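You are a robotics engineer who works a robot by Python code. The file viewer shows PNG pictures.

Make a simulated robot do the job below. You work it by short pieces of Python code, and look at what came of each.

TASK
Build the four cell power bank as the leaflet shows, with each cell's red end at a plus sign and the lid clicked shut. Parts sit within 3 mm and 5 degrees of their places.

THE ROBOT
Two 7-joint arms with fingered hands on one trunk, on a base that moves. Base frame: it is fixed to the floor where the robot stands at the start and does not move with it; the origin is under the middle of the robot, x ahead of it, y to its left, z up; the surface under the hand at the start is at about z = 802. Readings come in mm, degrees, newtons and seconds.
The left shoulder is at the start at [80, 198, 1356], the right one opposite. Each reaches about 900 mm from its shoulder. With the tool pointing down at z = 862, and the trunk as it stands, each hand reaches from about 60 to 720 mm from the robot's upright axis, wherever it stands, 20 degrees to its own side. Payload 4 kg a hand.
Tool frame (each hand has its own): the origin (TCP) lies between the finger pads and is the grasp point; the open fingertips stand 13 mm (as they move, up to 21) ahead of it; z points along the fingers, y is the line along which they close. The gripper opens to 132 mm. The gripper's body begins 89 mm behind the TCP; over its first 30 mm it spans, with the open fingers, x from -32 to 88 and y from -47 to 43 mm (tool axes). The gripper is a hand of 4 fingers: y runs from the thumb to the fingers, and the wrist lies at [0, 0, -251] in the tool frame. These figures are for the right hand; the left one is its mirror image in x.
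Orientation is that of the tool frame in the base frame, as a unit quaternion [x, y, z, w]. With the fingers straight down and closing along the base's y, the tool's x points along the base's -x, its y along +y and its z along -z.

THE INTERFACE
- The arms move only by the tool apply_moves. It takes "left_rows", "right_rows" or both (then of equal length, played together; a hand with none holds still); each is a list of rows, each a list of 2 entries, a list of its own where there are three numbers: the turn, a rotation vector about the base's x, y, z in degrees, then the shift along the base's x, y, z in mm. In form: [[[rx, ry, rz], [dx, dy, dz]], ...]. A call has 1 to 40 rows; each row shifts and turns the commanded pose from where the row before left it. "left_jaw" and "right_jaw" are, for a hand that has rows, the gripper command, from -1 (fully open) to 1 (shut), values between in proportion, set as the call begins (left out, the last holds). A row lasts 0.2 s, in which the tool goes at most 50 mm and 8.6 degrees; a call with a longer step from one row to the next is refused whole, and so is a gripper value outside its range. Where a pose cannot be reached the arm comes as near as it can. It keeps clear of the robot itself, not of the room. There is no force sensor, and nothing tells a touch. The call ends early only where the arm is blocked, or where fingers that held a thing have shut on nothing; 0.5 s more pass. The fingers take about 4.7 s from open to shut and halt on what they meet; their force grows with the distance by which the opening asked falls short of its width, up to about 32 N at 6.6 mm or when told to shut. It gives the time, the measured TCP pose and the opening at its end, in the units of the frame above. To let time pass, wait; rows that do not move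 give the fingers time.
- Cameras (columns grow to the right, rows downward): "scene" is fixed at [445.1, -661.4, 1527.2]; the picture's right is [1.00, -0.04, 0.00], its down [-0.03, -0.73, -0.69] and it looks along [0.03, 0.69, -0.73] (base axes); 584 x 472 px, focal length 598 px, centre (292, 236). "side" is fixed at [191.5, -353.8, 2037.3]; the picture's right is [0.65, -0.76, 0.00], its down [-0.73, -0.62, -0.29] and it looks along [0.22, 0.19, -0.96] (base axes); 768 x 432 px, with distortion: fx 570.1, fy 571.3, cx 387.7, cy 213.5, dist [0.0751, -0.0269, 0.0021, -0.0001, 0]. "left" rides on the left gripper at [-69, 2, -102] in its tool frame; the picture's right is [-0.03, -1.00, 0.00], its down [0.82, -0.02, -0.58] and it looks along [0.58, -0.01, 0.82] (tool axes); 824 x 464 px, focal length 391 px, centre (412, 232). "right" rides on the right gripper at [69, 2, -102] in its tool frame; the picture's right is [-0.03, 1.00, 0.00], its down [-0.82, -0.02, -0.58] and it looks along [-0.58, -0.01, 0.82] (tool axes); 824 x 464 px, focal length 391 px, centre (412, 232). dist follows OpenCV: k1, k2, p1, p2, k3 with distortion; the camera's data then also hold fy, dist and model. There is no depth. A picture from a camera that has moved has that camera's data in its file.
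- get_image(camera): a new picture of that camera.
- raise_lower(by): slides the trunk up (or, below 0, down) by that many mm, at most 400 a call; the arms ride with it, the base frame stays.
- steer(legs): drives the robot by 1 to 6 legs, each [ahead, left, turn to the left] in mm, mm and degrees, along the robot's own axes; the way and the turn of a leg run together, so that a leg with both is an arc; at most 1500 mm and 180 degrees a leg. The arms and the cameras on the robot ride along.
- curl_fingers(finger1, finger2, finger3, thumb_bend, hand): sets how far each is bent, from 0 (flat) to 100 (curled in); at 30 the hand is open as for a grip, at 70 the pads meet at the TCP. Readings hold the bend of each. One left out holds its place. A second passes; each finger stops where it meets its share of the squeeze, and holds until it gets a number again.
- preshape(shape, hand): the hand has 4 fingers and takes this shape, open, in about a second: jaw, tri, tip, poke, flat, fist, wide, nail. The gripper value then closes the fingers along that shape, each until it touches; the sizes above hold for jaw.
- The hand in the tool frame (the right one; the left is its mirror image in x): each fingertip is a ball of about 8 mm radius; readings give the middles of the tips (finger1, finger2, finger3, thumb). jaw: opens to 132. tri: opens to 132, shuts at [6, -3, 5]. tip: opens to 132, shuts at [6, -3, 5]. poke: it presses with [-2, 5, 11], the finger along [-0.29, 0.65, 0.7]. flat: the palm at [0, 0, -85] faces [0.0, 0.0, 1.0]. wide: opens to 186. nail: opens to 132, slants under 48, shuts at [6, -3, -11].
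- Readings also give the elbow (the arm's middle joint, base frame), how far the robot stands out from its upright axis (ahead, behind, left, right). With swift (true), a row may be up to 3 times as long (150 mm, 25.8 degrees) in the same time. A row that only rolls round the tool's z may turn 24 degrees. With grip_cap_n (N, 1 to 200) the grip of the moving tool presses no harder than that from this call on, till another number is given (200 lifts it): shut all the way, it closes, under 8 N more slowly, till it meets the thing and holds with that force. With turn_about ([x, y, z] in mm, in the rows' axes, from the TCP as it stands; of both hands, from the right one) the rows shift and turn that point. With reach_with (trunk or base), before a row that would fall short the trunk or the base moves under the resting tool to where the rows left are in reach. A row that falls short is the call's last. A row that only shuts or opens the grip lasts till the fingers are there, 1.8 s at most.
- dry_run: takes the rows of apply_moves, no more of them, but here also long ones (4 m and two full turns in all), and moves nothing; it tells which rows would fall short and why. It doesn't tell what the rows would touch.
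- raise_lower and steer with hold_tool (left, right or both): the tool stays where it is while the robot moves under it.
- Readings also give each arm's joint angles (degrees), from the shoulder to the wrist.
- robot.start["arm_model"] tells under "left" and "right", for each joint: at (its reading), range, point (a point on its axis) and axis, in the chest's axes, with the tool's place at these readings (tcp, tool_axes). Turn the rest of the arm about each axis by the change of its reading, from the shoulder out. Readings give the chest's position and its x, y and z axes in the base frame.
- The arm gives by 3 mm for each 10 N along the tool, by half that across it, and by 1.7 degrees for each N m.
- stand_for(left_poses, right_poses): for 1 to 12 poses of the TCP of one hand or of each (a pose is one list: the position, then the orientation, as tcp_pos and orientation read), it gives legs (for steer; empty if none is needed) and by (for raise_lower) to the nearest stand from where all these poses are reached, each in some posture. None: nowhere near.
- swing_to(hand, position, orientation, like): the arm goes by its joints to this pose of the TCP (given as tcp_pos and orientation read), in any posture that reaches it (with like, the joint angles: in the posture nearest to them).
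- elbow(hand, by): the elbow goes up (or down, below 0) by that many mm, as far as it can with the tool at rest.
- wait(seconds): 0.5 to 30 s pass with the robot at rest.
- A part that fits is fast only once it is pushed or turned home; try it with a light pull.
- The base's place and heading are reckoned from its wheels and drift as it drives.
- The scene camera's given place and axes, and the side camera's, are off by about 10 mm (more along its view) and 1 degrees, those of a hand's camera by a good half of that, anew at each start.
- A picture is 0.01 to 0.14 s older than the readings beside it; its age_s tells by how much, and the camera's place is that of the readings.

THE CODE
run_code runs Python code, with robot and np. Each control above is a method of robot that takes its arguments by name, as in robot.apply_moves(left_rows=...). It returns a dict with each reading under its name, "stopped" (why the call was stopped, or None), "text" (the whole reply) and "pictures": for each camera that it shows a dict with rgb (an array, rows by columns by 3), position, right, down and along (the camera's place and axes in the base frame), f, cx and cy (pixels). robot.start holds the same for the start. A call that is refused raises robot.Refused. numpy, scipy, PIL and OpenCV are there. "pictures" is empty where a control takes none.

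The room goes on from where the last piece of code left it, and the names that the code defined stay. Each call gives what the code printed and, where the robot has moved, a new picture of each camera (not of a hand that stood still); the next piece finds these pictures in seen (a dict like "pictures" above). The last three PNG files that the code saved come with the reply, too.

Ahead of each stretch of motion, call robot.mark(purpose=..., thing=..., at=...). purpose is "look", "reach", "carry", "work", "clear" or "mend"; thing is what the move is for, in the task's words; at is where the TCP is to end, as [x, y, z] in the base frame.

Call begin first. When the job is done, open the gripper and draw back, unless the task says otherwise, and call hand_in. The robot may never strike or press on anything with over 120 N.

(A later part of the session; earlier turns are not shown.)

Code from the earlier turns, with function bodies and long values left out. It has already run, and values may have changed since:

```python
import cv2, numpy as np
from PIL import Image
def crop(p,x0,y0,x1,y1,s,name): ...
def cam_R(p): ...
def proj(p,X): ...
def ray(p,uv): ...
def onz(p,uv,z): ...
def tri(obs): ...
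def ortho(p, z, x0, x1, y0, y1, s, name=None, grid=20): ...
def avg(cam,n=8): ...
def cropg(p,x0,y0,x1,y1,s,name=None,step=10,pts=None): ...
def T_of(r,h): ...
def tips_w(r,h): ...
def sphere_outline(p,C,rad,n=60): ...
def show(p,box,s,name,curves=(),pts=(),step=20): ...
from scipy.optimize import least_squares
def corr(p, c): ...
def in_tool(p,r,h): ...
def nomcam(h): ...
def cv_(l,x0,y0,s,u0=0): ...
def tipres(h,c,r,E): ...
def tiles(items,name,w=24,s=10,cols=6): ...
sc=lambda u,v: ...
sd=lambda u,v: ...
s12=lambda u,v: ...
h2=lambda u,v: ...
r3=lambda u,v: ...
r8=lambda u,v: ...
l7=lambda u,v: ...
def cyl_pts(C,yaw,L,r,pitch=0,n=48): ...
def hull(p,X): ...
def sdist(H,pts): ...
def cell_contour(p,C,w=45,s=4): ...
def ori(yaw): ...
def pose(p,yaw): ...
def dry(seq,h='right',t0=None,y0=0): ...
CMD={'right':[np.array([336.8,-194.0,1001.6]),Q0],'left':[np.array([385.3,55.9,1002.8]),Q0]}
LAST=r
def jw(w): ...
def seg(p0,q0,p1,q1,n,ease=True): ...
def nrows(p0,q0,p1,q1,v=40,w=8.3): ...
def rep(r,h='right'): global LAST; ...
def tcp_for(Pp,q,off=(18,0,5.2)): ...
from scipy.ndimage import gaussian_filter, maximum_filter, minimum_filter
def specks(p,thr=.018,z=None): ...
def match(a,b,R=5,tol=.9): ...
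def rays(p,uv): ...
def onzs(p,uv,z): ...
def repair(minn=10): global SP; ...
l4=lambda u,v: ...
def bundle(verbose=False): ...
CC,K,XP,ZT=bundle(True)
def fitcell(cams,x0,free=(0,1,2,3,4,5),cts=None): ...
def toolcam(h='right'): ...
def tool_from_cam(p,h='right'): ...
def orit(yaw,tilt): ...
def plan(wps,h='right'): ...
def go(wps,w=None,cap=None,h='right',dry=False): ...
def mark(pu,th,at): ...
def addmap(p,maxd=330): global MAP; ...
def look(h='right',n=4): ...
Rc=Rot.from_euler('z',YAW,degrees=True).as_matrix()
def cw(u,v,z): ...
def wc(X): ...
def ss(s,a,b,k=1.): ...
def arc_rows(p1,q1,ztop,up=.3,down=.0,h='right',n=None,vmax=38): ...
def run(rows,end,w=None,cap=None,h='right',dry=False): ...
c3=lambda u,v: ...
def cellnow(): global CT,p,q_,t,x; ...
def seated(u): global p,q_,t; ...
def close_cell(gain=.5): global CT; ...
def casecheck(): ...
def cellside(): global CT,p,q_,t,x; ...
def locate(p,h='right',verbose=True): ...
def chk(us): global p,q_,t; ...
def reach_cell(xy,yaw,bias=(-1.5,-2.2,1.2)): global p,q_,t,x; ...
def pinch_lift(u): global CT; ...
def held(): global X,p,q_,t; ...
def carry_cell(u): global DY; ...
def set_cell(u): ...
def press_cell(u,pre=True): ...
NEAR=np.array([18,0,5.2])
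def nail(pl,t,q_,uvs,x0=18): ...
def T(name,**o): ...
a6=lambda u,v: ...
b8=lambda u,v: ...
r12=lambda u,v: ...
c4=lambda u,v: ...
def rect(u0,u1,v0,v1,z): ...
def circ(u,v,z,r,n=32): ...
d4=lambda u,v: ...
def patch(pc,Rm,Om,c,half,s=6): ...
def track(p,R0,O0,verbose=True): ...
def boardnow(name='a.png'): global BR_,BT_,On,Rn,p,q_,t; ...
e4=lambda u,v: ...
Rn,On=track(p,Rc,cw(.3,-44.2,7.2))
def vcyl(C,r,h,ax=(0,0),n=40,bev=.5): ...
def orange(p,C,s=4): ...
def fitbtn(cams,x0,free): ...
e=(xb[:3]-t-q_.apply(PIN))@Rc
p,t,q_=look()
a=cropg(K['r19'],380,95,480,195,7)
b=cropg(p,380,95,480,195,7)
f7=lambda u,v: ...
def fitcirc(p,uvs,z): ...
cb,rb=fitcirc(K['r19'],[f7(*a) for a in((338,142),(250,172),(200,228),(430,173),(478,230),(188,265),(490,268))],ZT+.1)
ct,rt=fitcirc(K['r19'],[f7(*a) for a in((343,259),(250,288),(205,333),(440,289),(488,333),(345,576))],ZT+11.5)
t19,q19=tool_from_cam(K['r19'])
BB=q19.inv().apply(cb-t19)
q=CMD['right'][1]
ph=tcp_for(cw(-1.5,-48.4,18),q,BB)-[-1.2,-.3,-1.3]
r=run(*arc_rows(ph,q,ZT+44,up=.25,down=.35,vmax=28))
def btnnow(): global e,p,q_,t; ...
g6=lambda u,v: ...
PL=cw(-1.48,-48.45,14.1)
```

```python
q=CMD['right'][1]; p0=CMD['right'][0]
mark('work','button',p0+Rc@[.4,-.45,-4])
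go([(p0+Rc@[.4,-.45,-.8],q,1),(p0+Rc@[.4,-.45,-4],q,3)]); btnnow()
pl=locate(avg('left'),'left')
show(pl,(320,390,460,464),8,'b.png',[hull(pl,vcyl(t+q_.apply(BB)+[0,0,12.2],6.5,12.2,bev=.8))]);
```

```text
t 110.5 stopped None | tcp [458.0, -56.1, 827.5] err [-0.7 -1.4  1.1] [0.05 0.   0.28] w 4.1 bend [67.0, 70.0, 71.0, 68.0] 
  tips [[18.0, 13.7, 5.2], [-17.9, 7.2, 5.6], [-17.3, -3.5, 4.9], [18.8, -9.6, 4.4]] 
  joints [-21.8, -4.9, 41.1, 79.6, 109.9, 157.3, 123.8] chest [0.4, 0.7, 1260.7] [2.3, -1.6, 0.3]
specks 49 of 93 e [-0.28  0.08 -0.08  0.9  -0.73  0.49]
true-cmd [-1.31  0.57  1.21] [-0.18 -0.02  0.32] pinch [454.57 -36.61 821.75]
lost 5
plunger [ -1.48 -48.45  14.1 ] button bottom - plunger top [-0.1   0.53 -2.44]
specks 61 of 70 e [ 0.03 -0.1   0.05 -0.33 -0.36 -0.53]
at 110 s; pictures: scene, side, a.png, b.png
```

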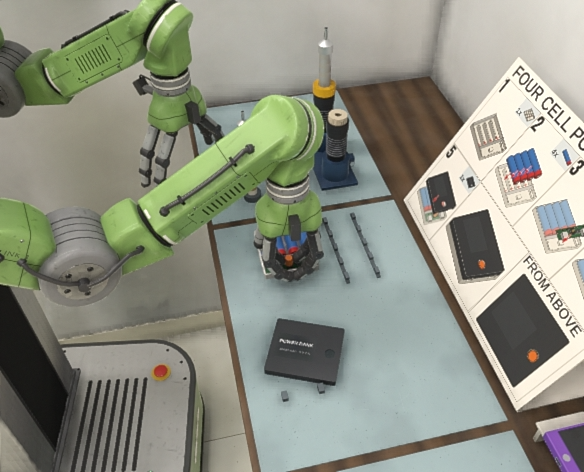

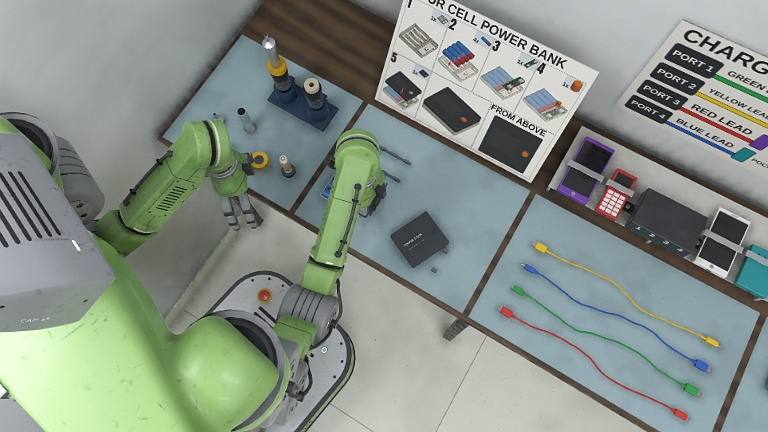

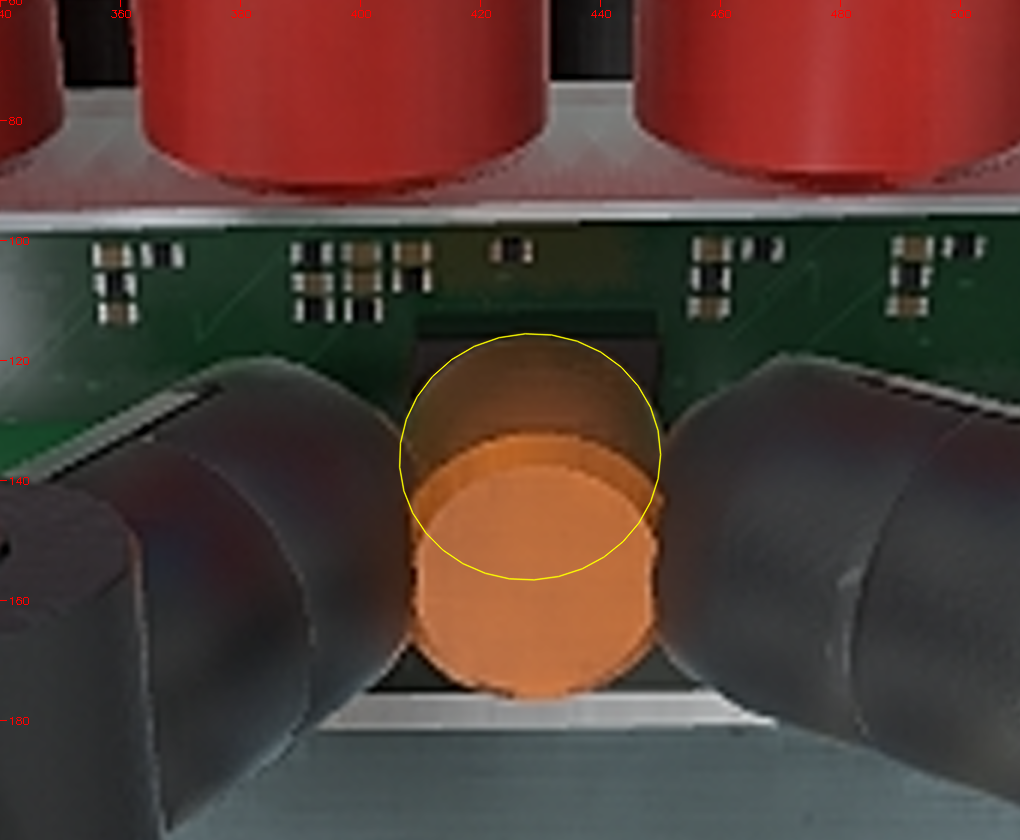

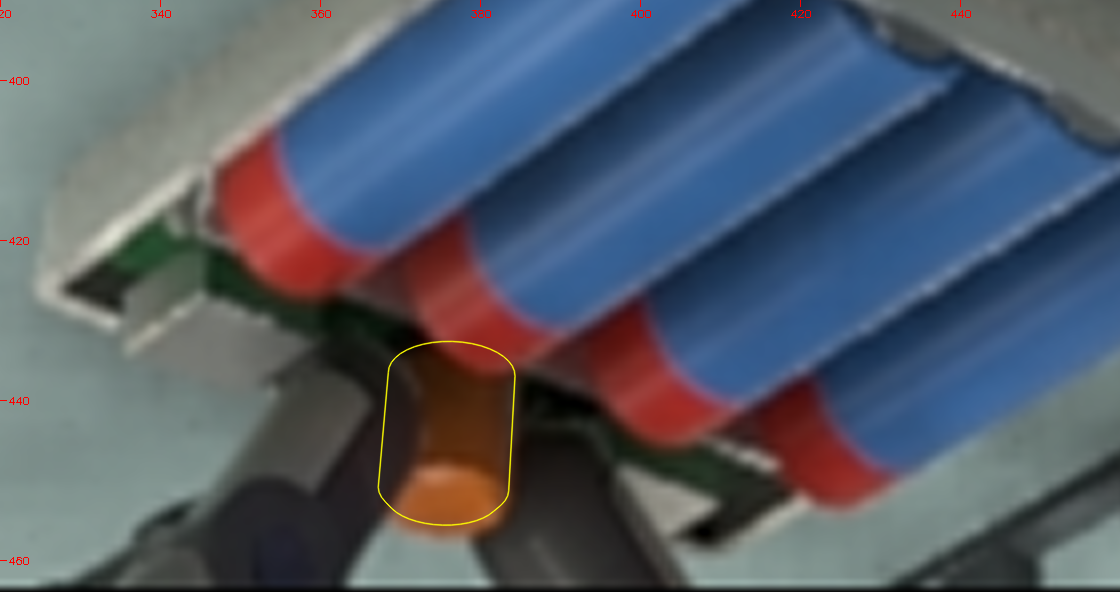

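```python
go([(CMD['right'][0]+Rc@[0,-.3,-2.5],q,3)]); btnnow()
```

```text
t 111.2 stopped None | tcp [458.0, -56.1, 827.0] err [-0.7 -1.1  3.1] [0.29 0.1  0.28] w 4.0 bend [67.0, 70.0, 71.0, 68.0] 
  tips [[18.0, 13.7, 5.2], [-17.9, 7.2, 5.6], [-17.3, -3.5, 4.9], [17.9, -9.4, 4.5]] 
  joints [-21.7, -5.1, 41.2, 79.2, 111.8, 155.2, 125.6] chest [0.8, 1.0, 1262.6] [2.3, -1.6, 0.3]
specks 47 of 97 e [-0.35  0.11 -0.07  1.51 -0.7   0.72]
true-cmd [-1.21  0.51  2.6 ] [-0.05 -0.09  0.33] pinch [454.72 -36.95 820.67]
lost 5
plunger [ -1.48 -48.45  14.1 ] button bottom - plunger top [ 0.02  0.2  -3.52]
at 111 s; pictures: scene, side, a.png
```

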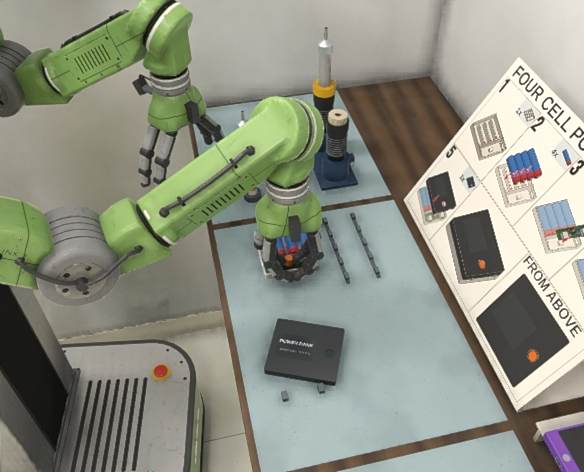

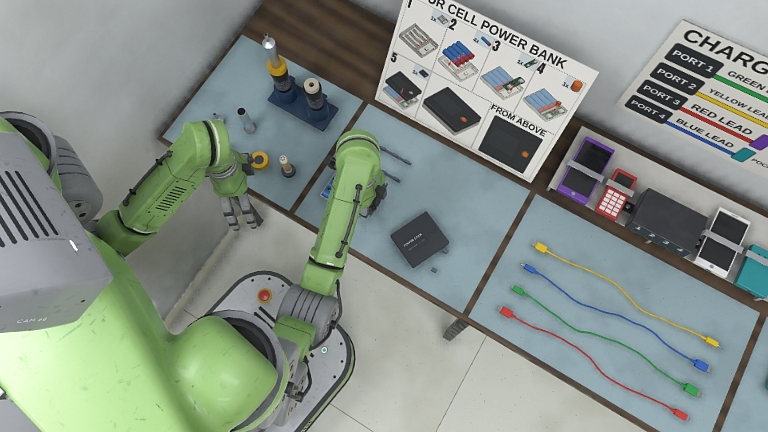

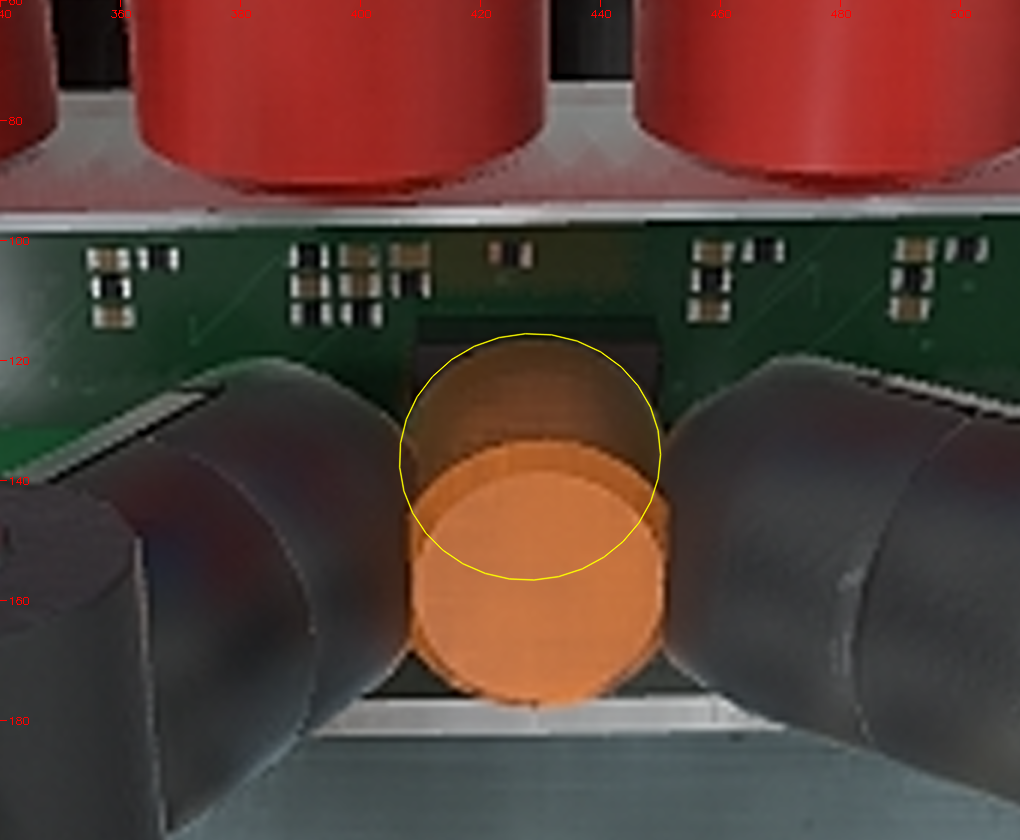

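```python
def btntop(p,z):
    # fit the bright top face of the button
    C=cw(-1.5,-48.4,z); a=patch(p,Rc,C,[0,0,0],9,10); g=gaussian_filter(a[...,0]-a[...,2],1)
    col=g[:,85:96].mean(1); d=np.gradient(col)
    return [round(i/10-9,2) for i in (np.argmax(d[:60]),120+np.argmin(d[120:165]))]
print(btntop(p,23))
go([(CMD['right'][0]+[0,0,5.2],q,3)]); btnnow(); print(btntop(p,23))
```

```text
[np.float64(-6.5), np.float64(6.4)]
t 112.1 stopped None | tcp [459.0, -55.0, 830.1] err [0.3 0.  1. ] [0.12 0.08 0.12] w 4.0 bend [66.0, 70.0, 71.0, 68.0] 
  tips [[18.0, 13.7, 5.2], [-17.9, 7.2, 5.6], [-17.3, -3.5, 4.9], [17.9, -9.4, 4.5]] 
  joints [-21.9, -5.5, 42.2, 78.7, 110.9, 156.1, 124.9] chest [1.0, -0.3, 1263.2] [2.3, -1.6, 0.3]
specks 50 of 97 e [-0.29  0.12 -0.01 -0.85 -1.62  1.76]
true-cmd [-1.12  0.51 -1.27] [-0.15 -0.    0.33] pinch [454.81 -36.96 821.98]
lost 5
plunger [ -1.48 -48.45  14.1 ] button bottom - plunger top [ 0.08  0.16 -2.21]
[np.float64(-6.9), np.float64(6.2)]
at 112 s; pictures: scene, side, a.png
```

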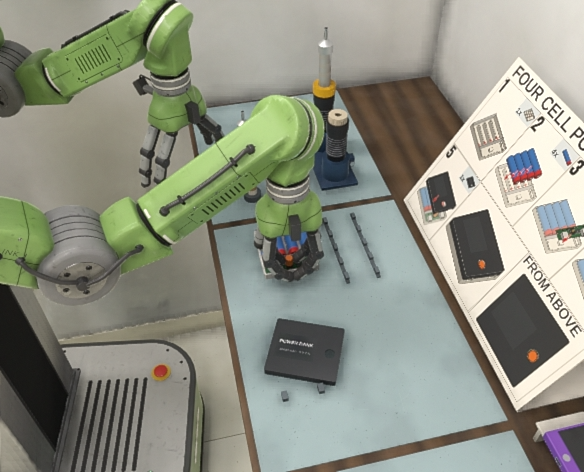

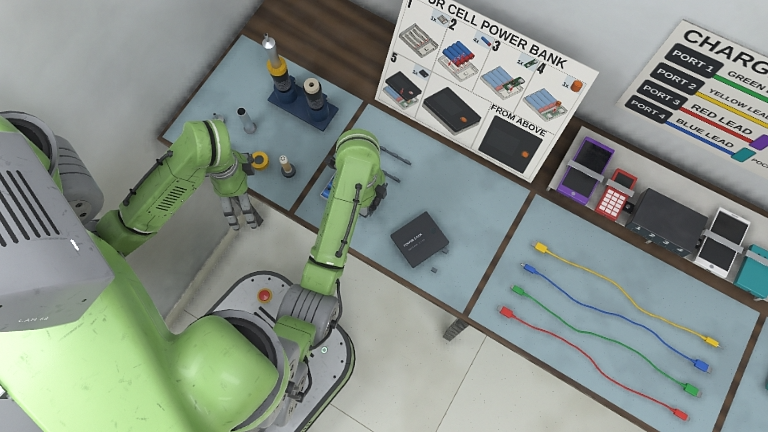

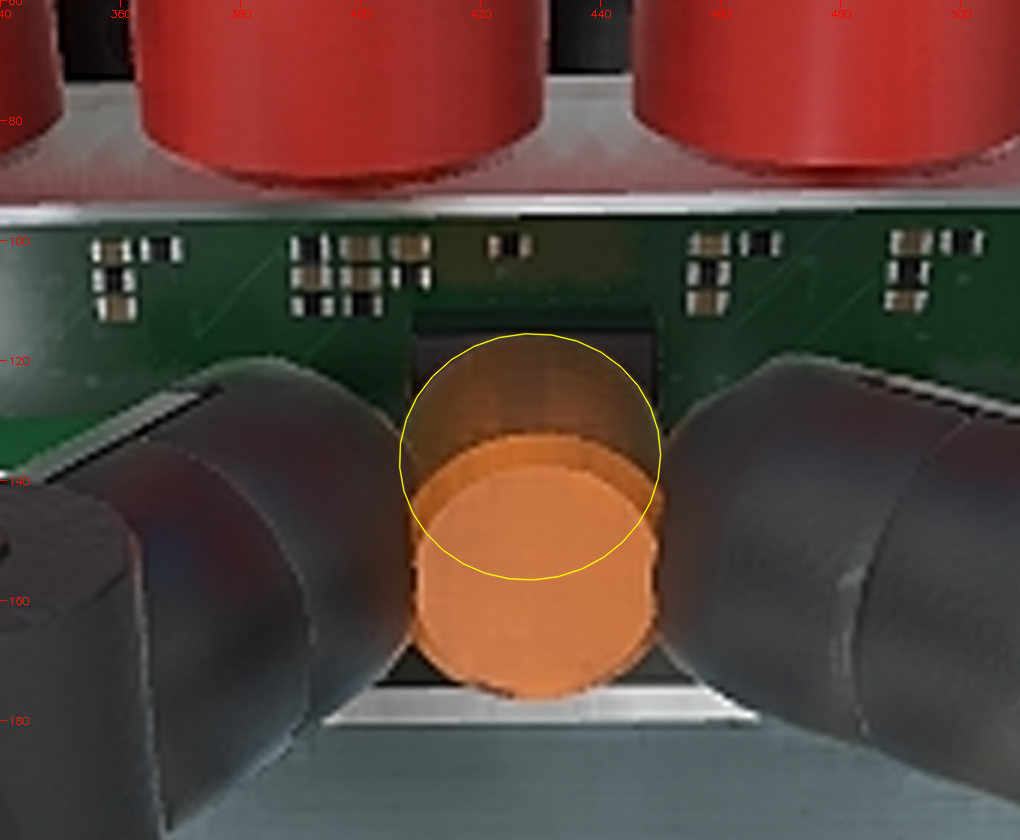

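```python
pprev=p
go([(CMD['right'][0]+[0,0,1.4],q,1)]); btnnow(); print(btntop(p,23))
a=patch(pprev,Rc,cw(0,-44,7),[0,0,0],46,8)[300:460];b=patch(p,Rc,cw(0,-44,7),[0,0,0],46,8)[300:460]
print(cv2.phaseCorrelate(a[85:120,150:600,0].astype(float),b[85:120,150:600,0].astype(float)))
```

```text
t 112.6 stopped None | tcp [458.6, -55.1, 832.3] err [-0.1 -0.1  1.8] [0.12 0.08 0.12] w 4.0 bend [66.0, 70.0, 71.0, 68.0] 
  tips [[18.0, 13.7, 5.2], [-17.9, 7.2, 5.6], [-17.3, -3.5, 4.9], [17.9, -9.4, 4.5]] 
  joints [-21.8, -5.7, 42.8, 78.5, 110.5, 156.5, 124.5] chest [0.9, -0.3, 1263.3] [2.3, -1.6, 0.3]
specks 45 of 91 e [-0.16  0.11 -0.01 -0.19 -2.09  1.49]
true-cmd [-1.23  0.12 -0.92] [-0.15 -0.05  0.35] pinch [454.7  -37.35 823.72]
lost 5
plunger [ -1.48 -48.45  14.1 ] button bottom - plunger top [-0.08 -0.21 -0.46]
[np.float64(-8.3), np.float64(5.1)]
((-0.940451430147931, -0.32084798928542924), 0.8490301320990635)
at 113 s; pictures: scene, side, a.png
```

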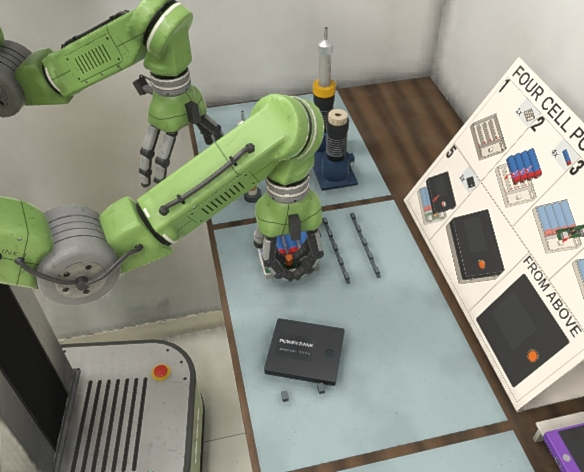

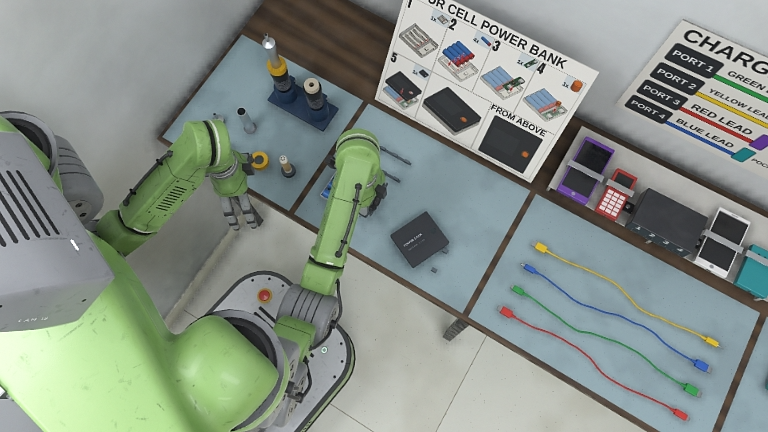

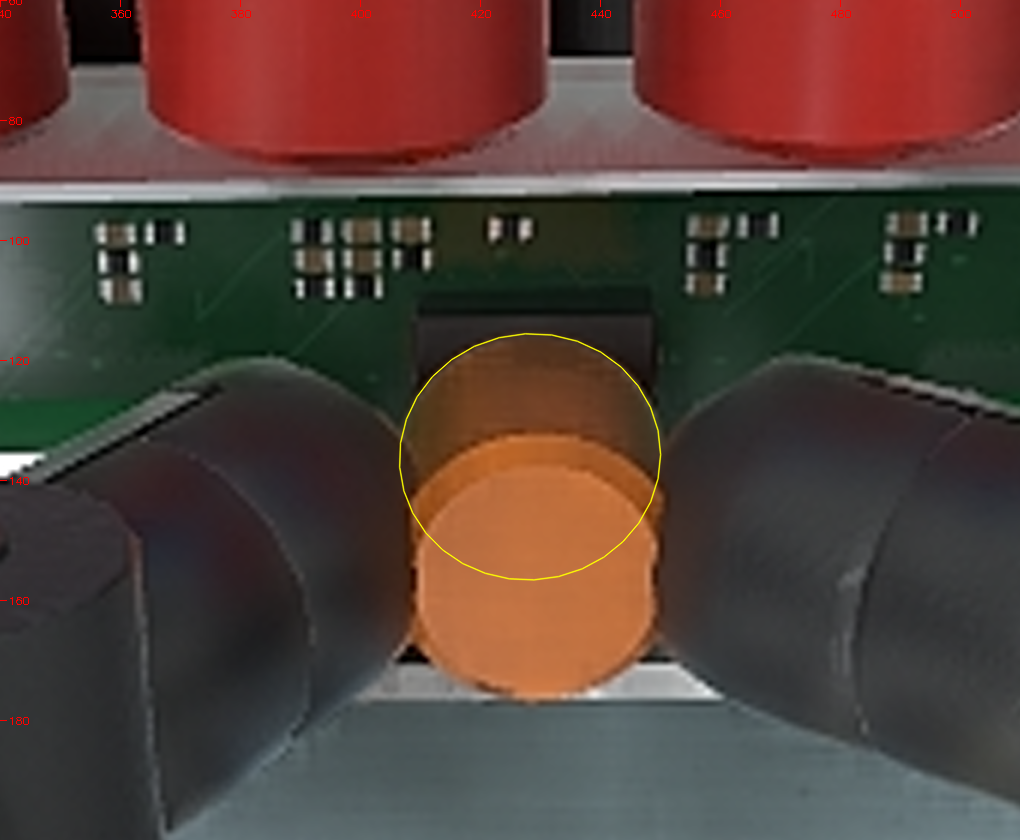

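```python
go([(CMD['right'][0]+Rc@[0,.1,-2.6],q,2)])
mark('clear','button',CMD['right'][0])
go([(*CMD['right'],1)],w=22)
p,t,q_=look(); print(btntop(p,23)); K['r20']=p
pl=locate(avg('left'),'left'); K['l20']=pl
xb=fitbtn([p,pl],[*cw(-1.5,-48.4,24),6.4,12.2,0,0],(0,1,2)); print(wc(xb[:3]))
show(p,(340,60,510,200),6,'a.png',[hull(p,vcyl(cw(-1.48,-48.45,24),6.5,12.2,bev=.8))])
show(pl,(320,390,460,464),8,'b.png',[hull(pl,vcyl(cw(-1.48,-48.45,24),6.5,12.2,bev=.8))]);
```

```text
t 113.7 stopped None | tcp [457.2, -56.1, 828.6] err [-1.5 -1.2  0.7] [0.12 0.08 0.12] w 4.0 bend [66.0, 70.0, 71.0, 68.0] 
  tips [[18.0, 13.7, 5.2], [-17.9, 7.2, 5.6], [-17.3, -3.5, 4.9], [17.9, -9.4, 4.5]] 
  joints [-21.7, -5.5, 41.9, 79.0, 111.1, 155.8, 125.0] chest [0.9, -0.2, 1263.3] [2.3, -1.6, 0.3]
t 115.3 stopped None | tcp [457.3, -55.6, 829.3] err [-1.4 -0.7  1.4] [0.2  0.17 0.12] w 25.4 bend [64.0, 65.0, 65.0, 61.0] 
  tips [[18.2, 18.7, 4.2], [-18.6, 16.1, 4.0], [-17.3, -16.0, 4.6], [18.2, -19.1, 3.9]] 
  joints [-21.7, -5.5, 42.1, 78.7, 111.1, 156.1, 124.7] chest [0.7, 0.8, 1262.1] [2.3, -1.6, 0.3]
specks 51 of 100 e [-0.2   0.2   0.01  0.03 -1.68  0.38]
true-cmd [-1.19 -0.18  0.94] [-0.02 -0.01  0.29] pinch [454.73 -37.54 823.02]
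[np.float64(-7.2), np.float64(5.9)]
specks 59 of 71 e [ 0.01 -0.1   0.06 -0.52 -0.58 -0.81]
btn [456.35 -37.04 824.24   6.4   12.2    0.     0.  ] 0.42
[ -1.93371581 -48.4766166   25.28958516]
at 116 s; pictures: scene, right, side, a.png, b.png
```

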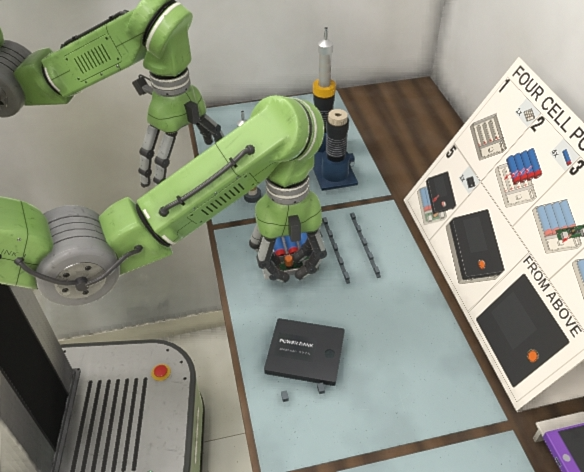

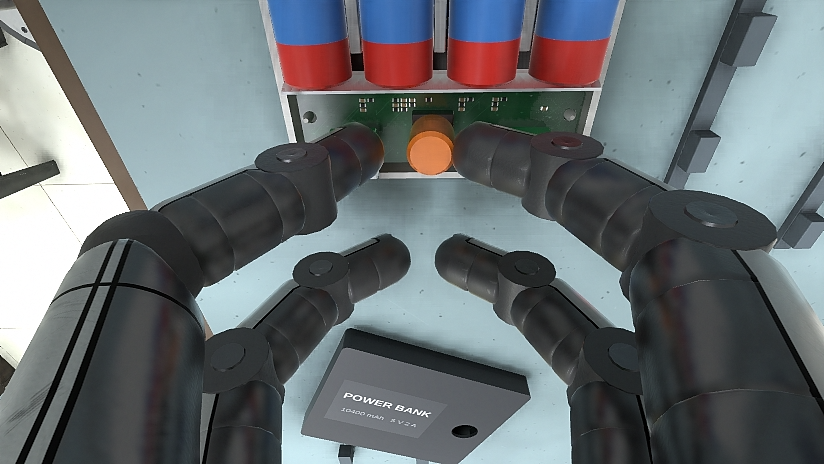

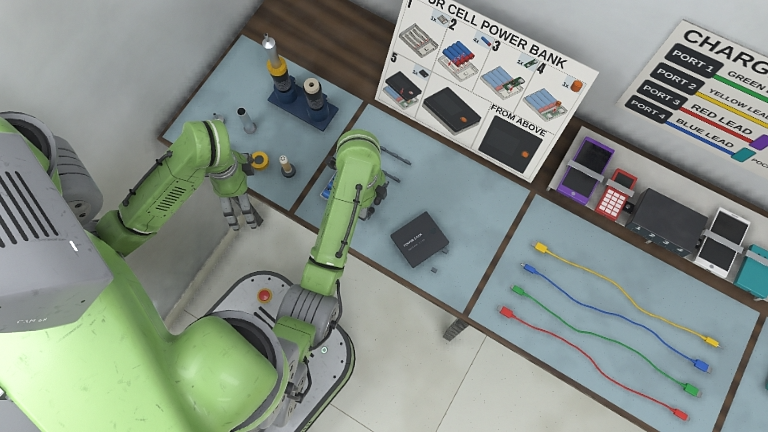

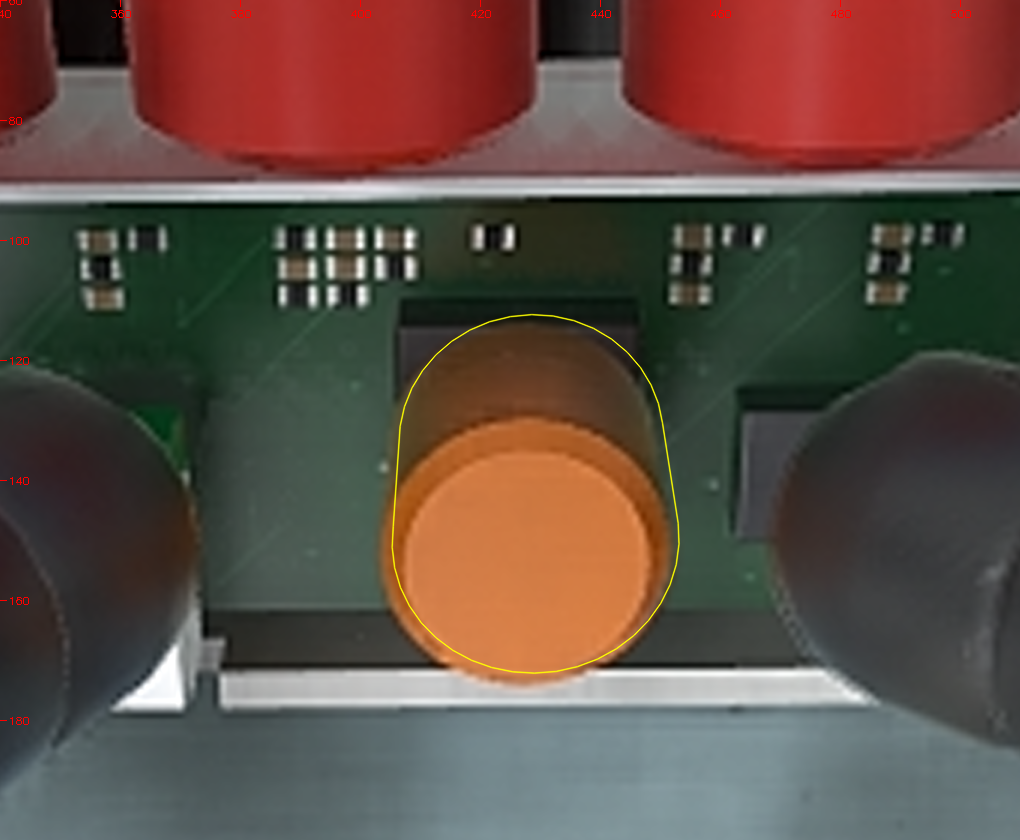

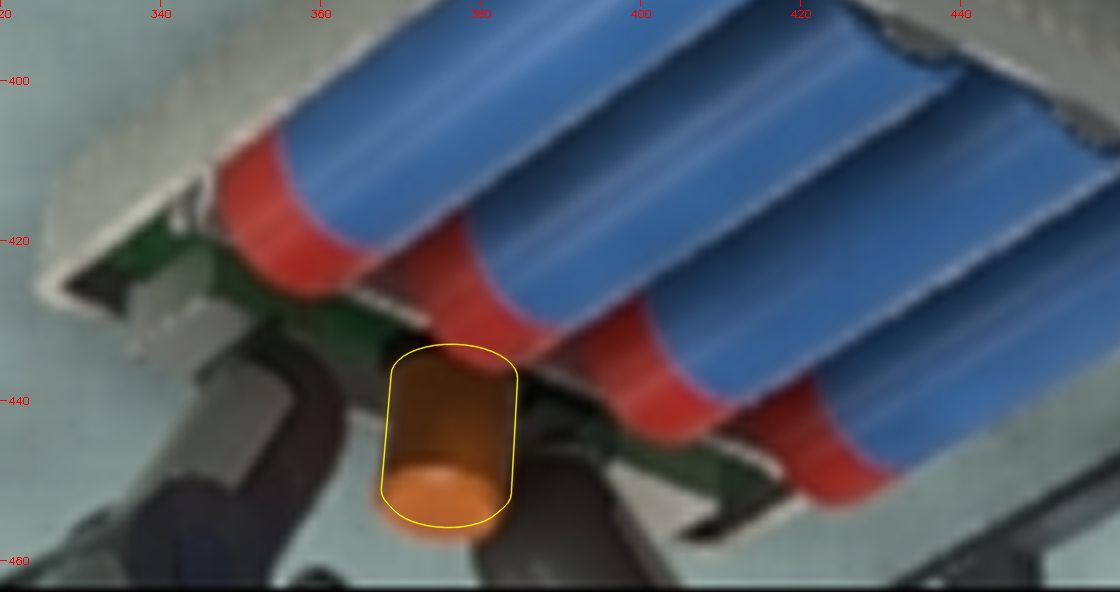

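```python
p,t,q_=look()
tc=toolcam()
show(p,(300,60,560,290),4,'a.png',[sphere_outline(tc,np.array([18,b,5.]),8.4) for b in (18.5,-18.5)]+[hull(p,vcyl(xb[:3],6.5,12.2,bev=.8))])
c=cropg(K['r2'],190,360,290,450,10,None,0); Image.fromarray(c[::-1,::-1]).save('b.png')
print(robot.dry_run(right_rows=[[[0,0,0],[0,0,0]]])['text'], t)
cropg(K['r11'],210,300,510,464,5,'c.png');
```

```text
specks 56 of 104 e [-0.16  0.14 -0.07 -0.56 -1.67  0.72]
true-cmd [-1.77 -0.57  0.27] [-0.02  0.08  0.32] pinch [454.14 -37.93 822.35]
every row is in reach
right fingertips at the last pose, as now bent (base frame): [[470.0, -36.0, 825.0], [470.0, -72.0, 826.0], [449.0, -75.0, 826.0], [438.0, -41.0, 824.0]] [456.96776607 -55.51027196 828.18139224]
at 116 s; pictures: scene, side, a.png, b.png, c.png
```

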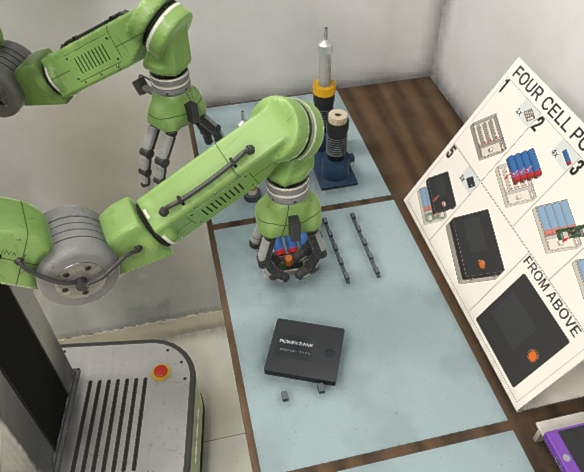

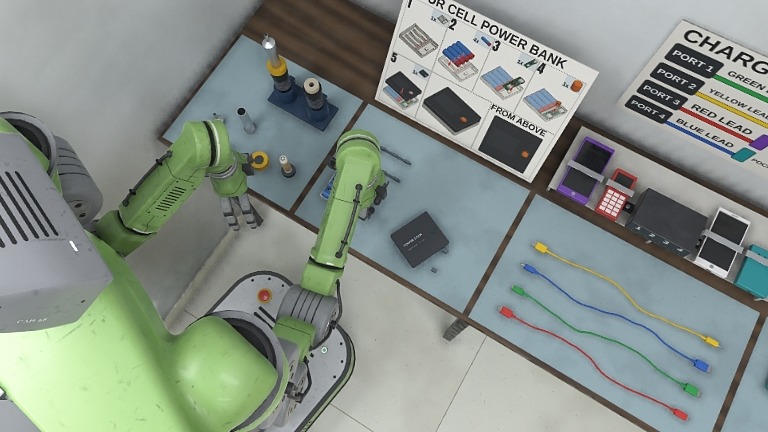

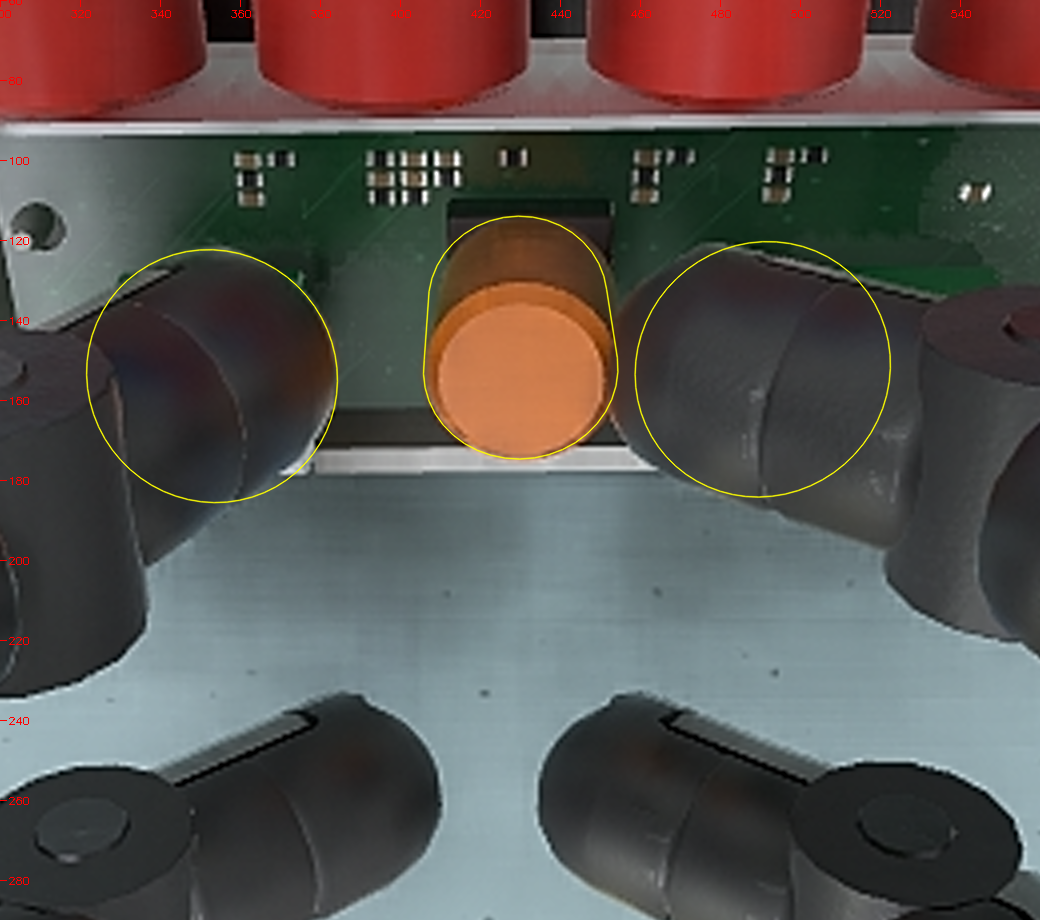

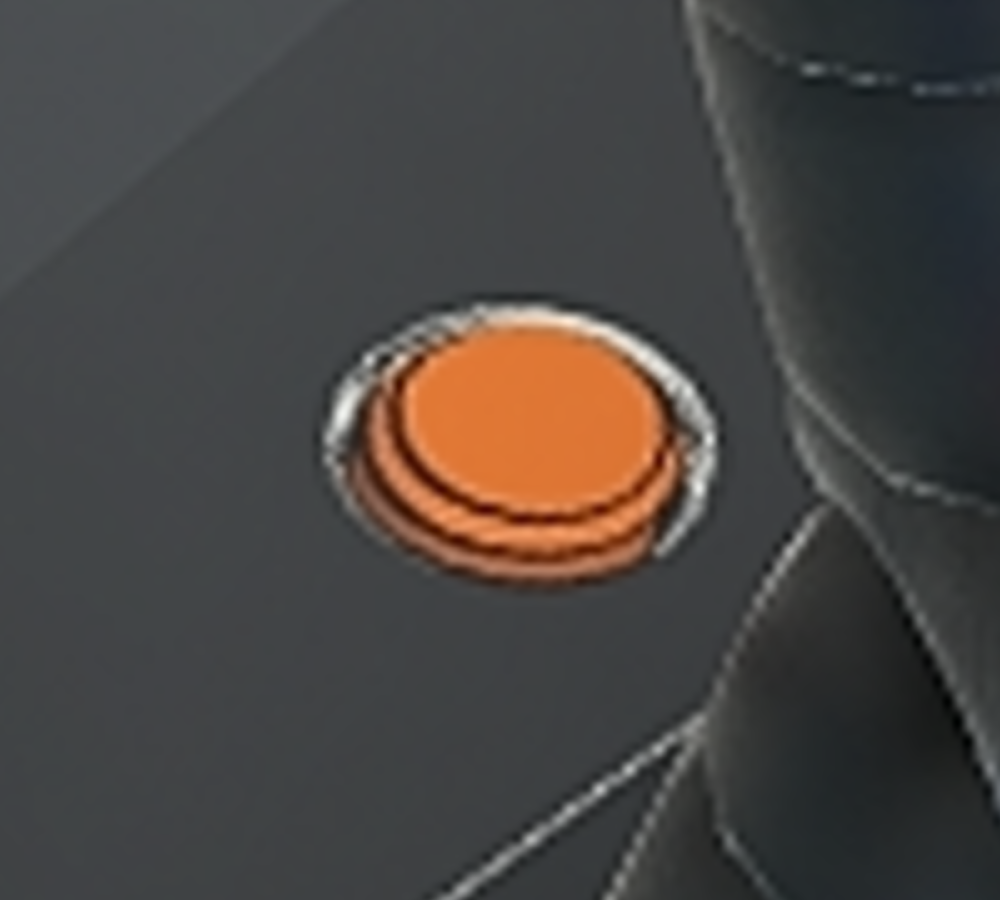

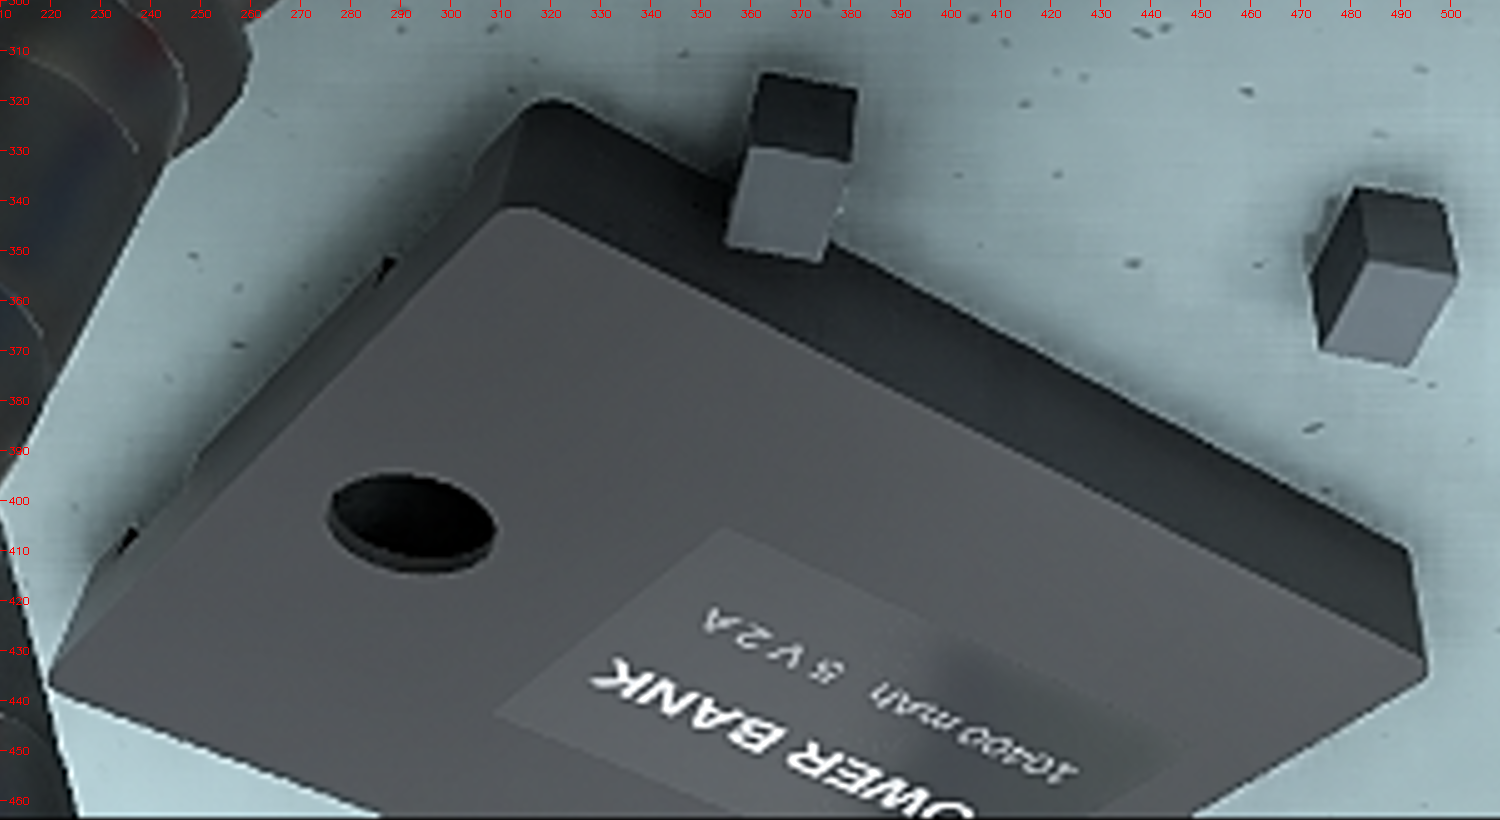

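```python
p0=CMD['right'][0]; q=CMD['right'][1]
TH=np.array([18,-21.7,5.2])
pu=tcp_for(cw(-1.7,-48.45,39.5),q,TH)-[-1.2,0,-.8]
mark('work','button',pu-[0,0,9])
go([(p0+[0,0,3],q,2),(np.r_[p0[:2],pu[2]+1],q,2),(pu,q,2)],w=28)
p,t,q_=look(); pl=locate(avg('left'),'left')
print('thumb',wc(t+q_.apply([18,LAST['right_fingertips'][3][1],5.2])).round(2))
xb=fitbtn([pl],[*cw(-1.9,-48.45,25),6.4,12.2,0,0],(2,)); print(wc(xb[:3]))
show(p,(280,40,540,200),5,'a.png',[hull(p,vcyl(xb[:3],6.5,12.2,bev=.8)),sphere_outline(tc,TH,8.4)])
show(pl,(320,390,460,464),8,'b.png',[hull(pl,vcyl(xb[:3],6.5,12.2,bev=.8))]);
```

```text
t 117.3 stopped None | tcp [480.8, -50.8, 844.3] err [-1.1  0.5 -0.8] [0.04 0.16 0.21] w 28.4 bend [62.0, 62.0, 62.0, 61.0] 
  tips [[18.6, 22.3, 6.3], [-18.3, 21.5, 4.2], [-18.6, -22.3, 5.0], [18.3, -21.7, 4.4]] 
  joints [-21.1, -0.9, 43.3, 73.5, 109.2, 158.0, 122.4] chest [1.8, 0.1, 1263.4] [2.3, -1.6, 0.3]
specks 68 of 110 e [-0.22  0.1  -0.04 -0.21 -1.72  0.15]
true-cmd [-0.79  0.03 -1.65] [-0.21  0.14  0.31] pinch [478.32 -33.66 837.54]
specks 63 of 67 e [ 0.02 -0.11  0.03 -0.1  -0.3  -0.48]
thumb [ -1.4  -48.62  38.66]
btn [456.38 -37.01 823.04   6.4   12.2    0.     0.  ] 0.72
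[ -1.9        -48.45        24.09697385]
at 117 s; pictures: scene, right, side, a.png, b.png
```

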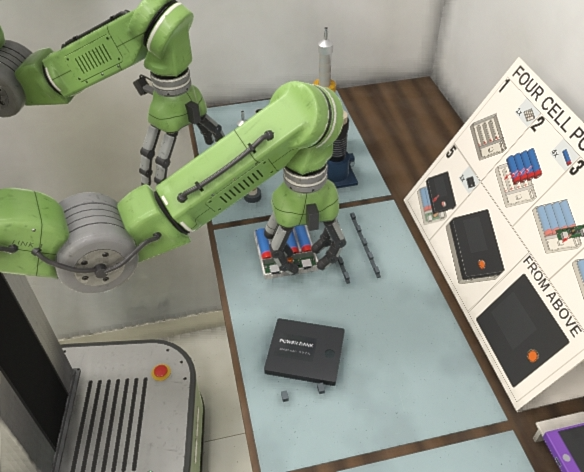

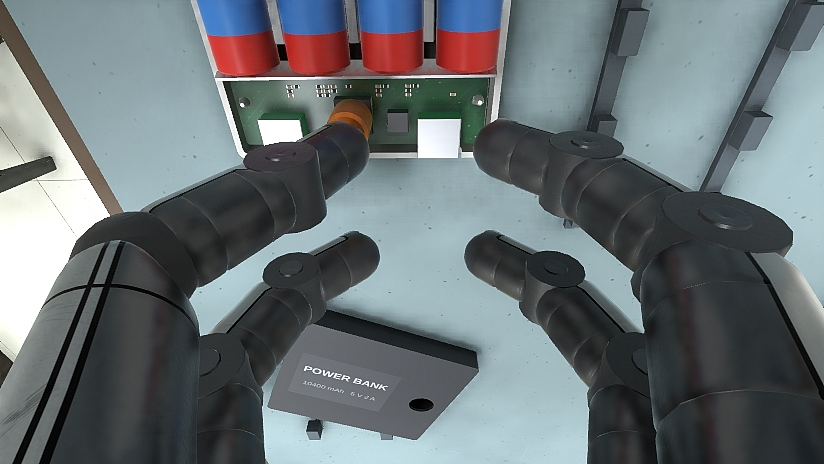

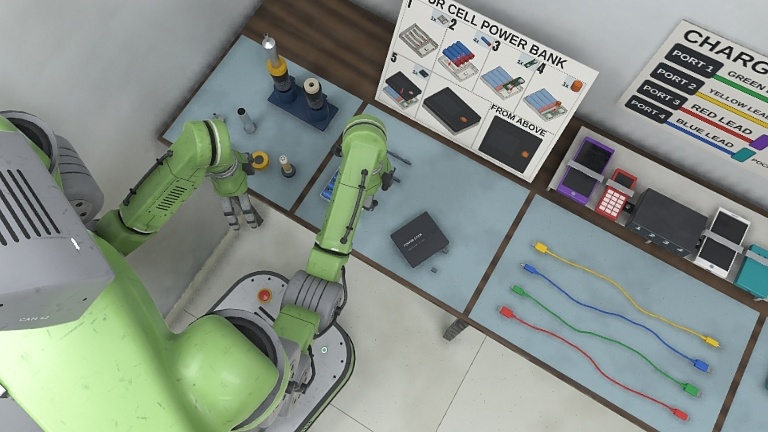

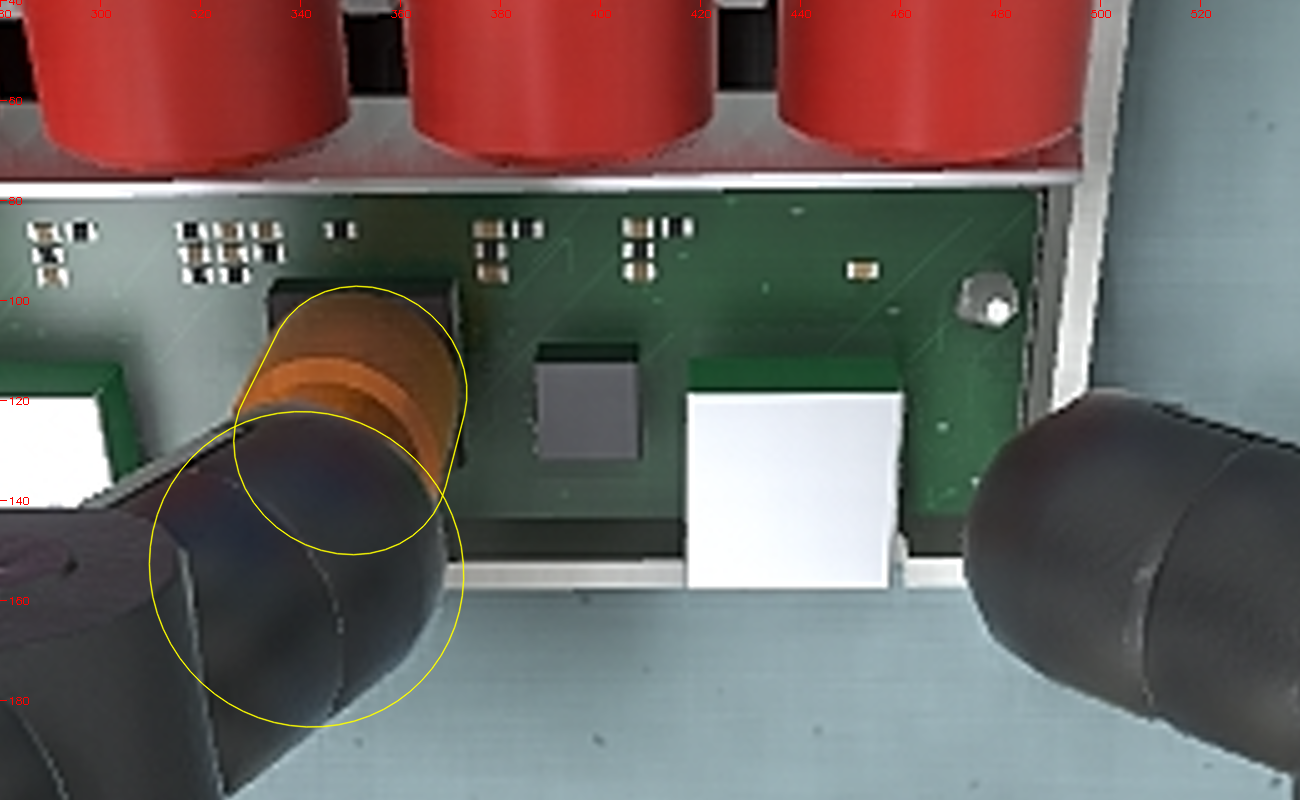

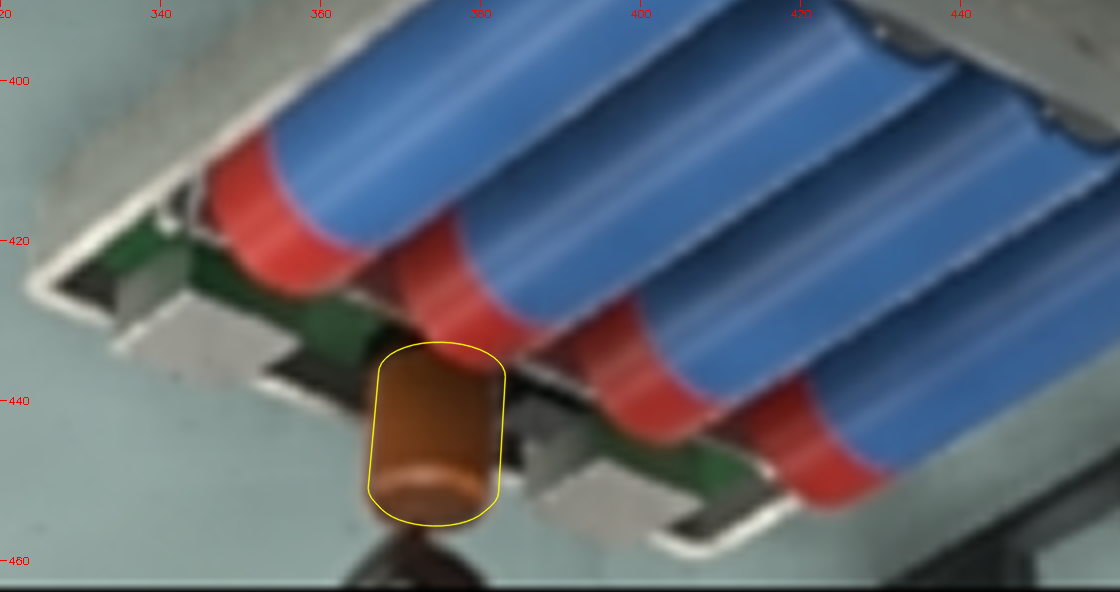

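```python
K['r21']=p;K['l21']=pl
go([(CMD['right'][0]+[0,0,-9.5],q,5)])
p,t,q_=look(); pl=locate(avg('left'),'left')
print('thumb',wc(t+q_.apply(LAST['right_fingertips'][3])).round(2))
show(p,(280,40,540,200),4,'a.png',[hull(p,vcyl(xb[:3],6.5,12.2,bev=.8))])
show(pl,(320,390,460,464),8,'b.png',[hull(pl,vcyl(xb[:3],6.5,12.2,bev=.8))]);
```

```text
t 118.5 stopped None | tcp [480.7, -51.3, 839.9] err [-1.2 -0.   4.3] [0.36 0.19 0.37] w 29.4 bend [62.0, 62.0, 62.0, 61.0] 
  tips [[18.6, 22.3, 6.3], [-18.3, 21.5, 4.2], [-18.6, -22.3, 5.0], [18.3, -21.7, 4.4]] 
  joints [-20.9, -1.5, 43.5, 72.2, 113.9, 153.0, 126.7] chest [-0.6, 0.8, 1266.8] [2.3, -1.6, 0.3]
specks 74 of 113 e [-0.26  0.14  0.02 -0.13 -1.42  0.03]
true-cmd [-1.54  0.03  3.84] [0.04 0.03 0.37] pinch [477.56 -33.64 833.6 ]
specks 57 of 68 e [ 0.   -0.09  0.08  0.09  0.13  0.28]
thumb [ -2.15 -48.17  35.45]
at 118 s; pictures: scene, right, side, a.png, b.png
```

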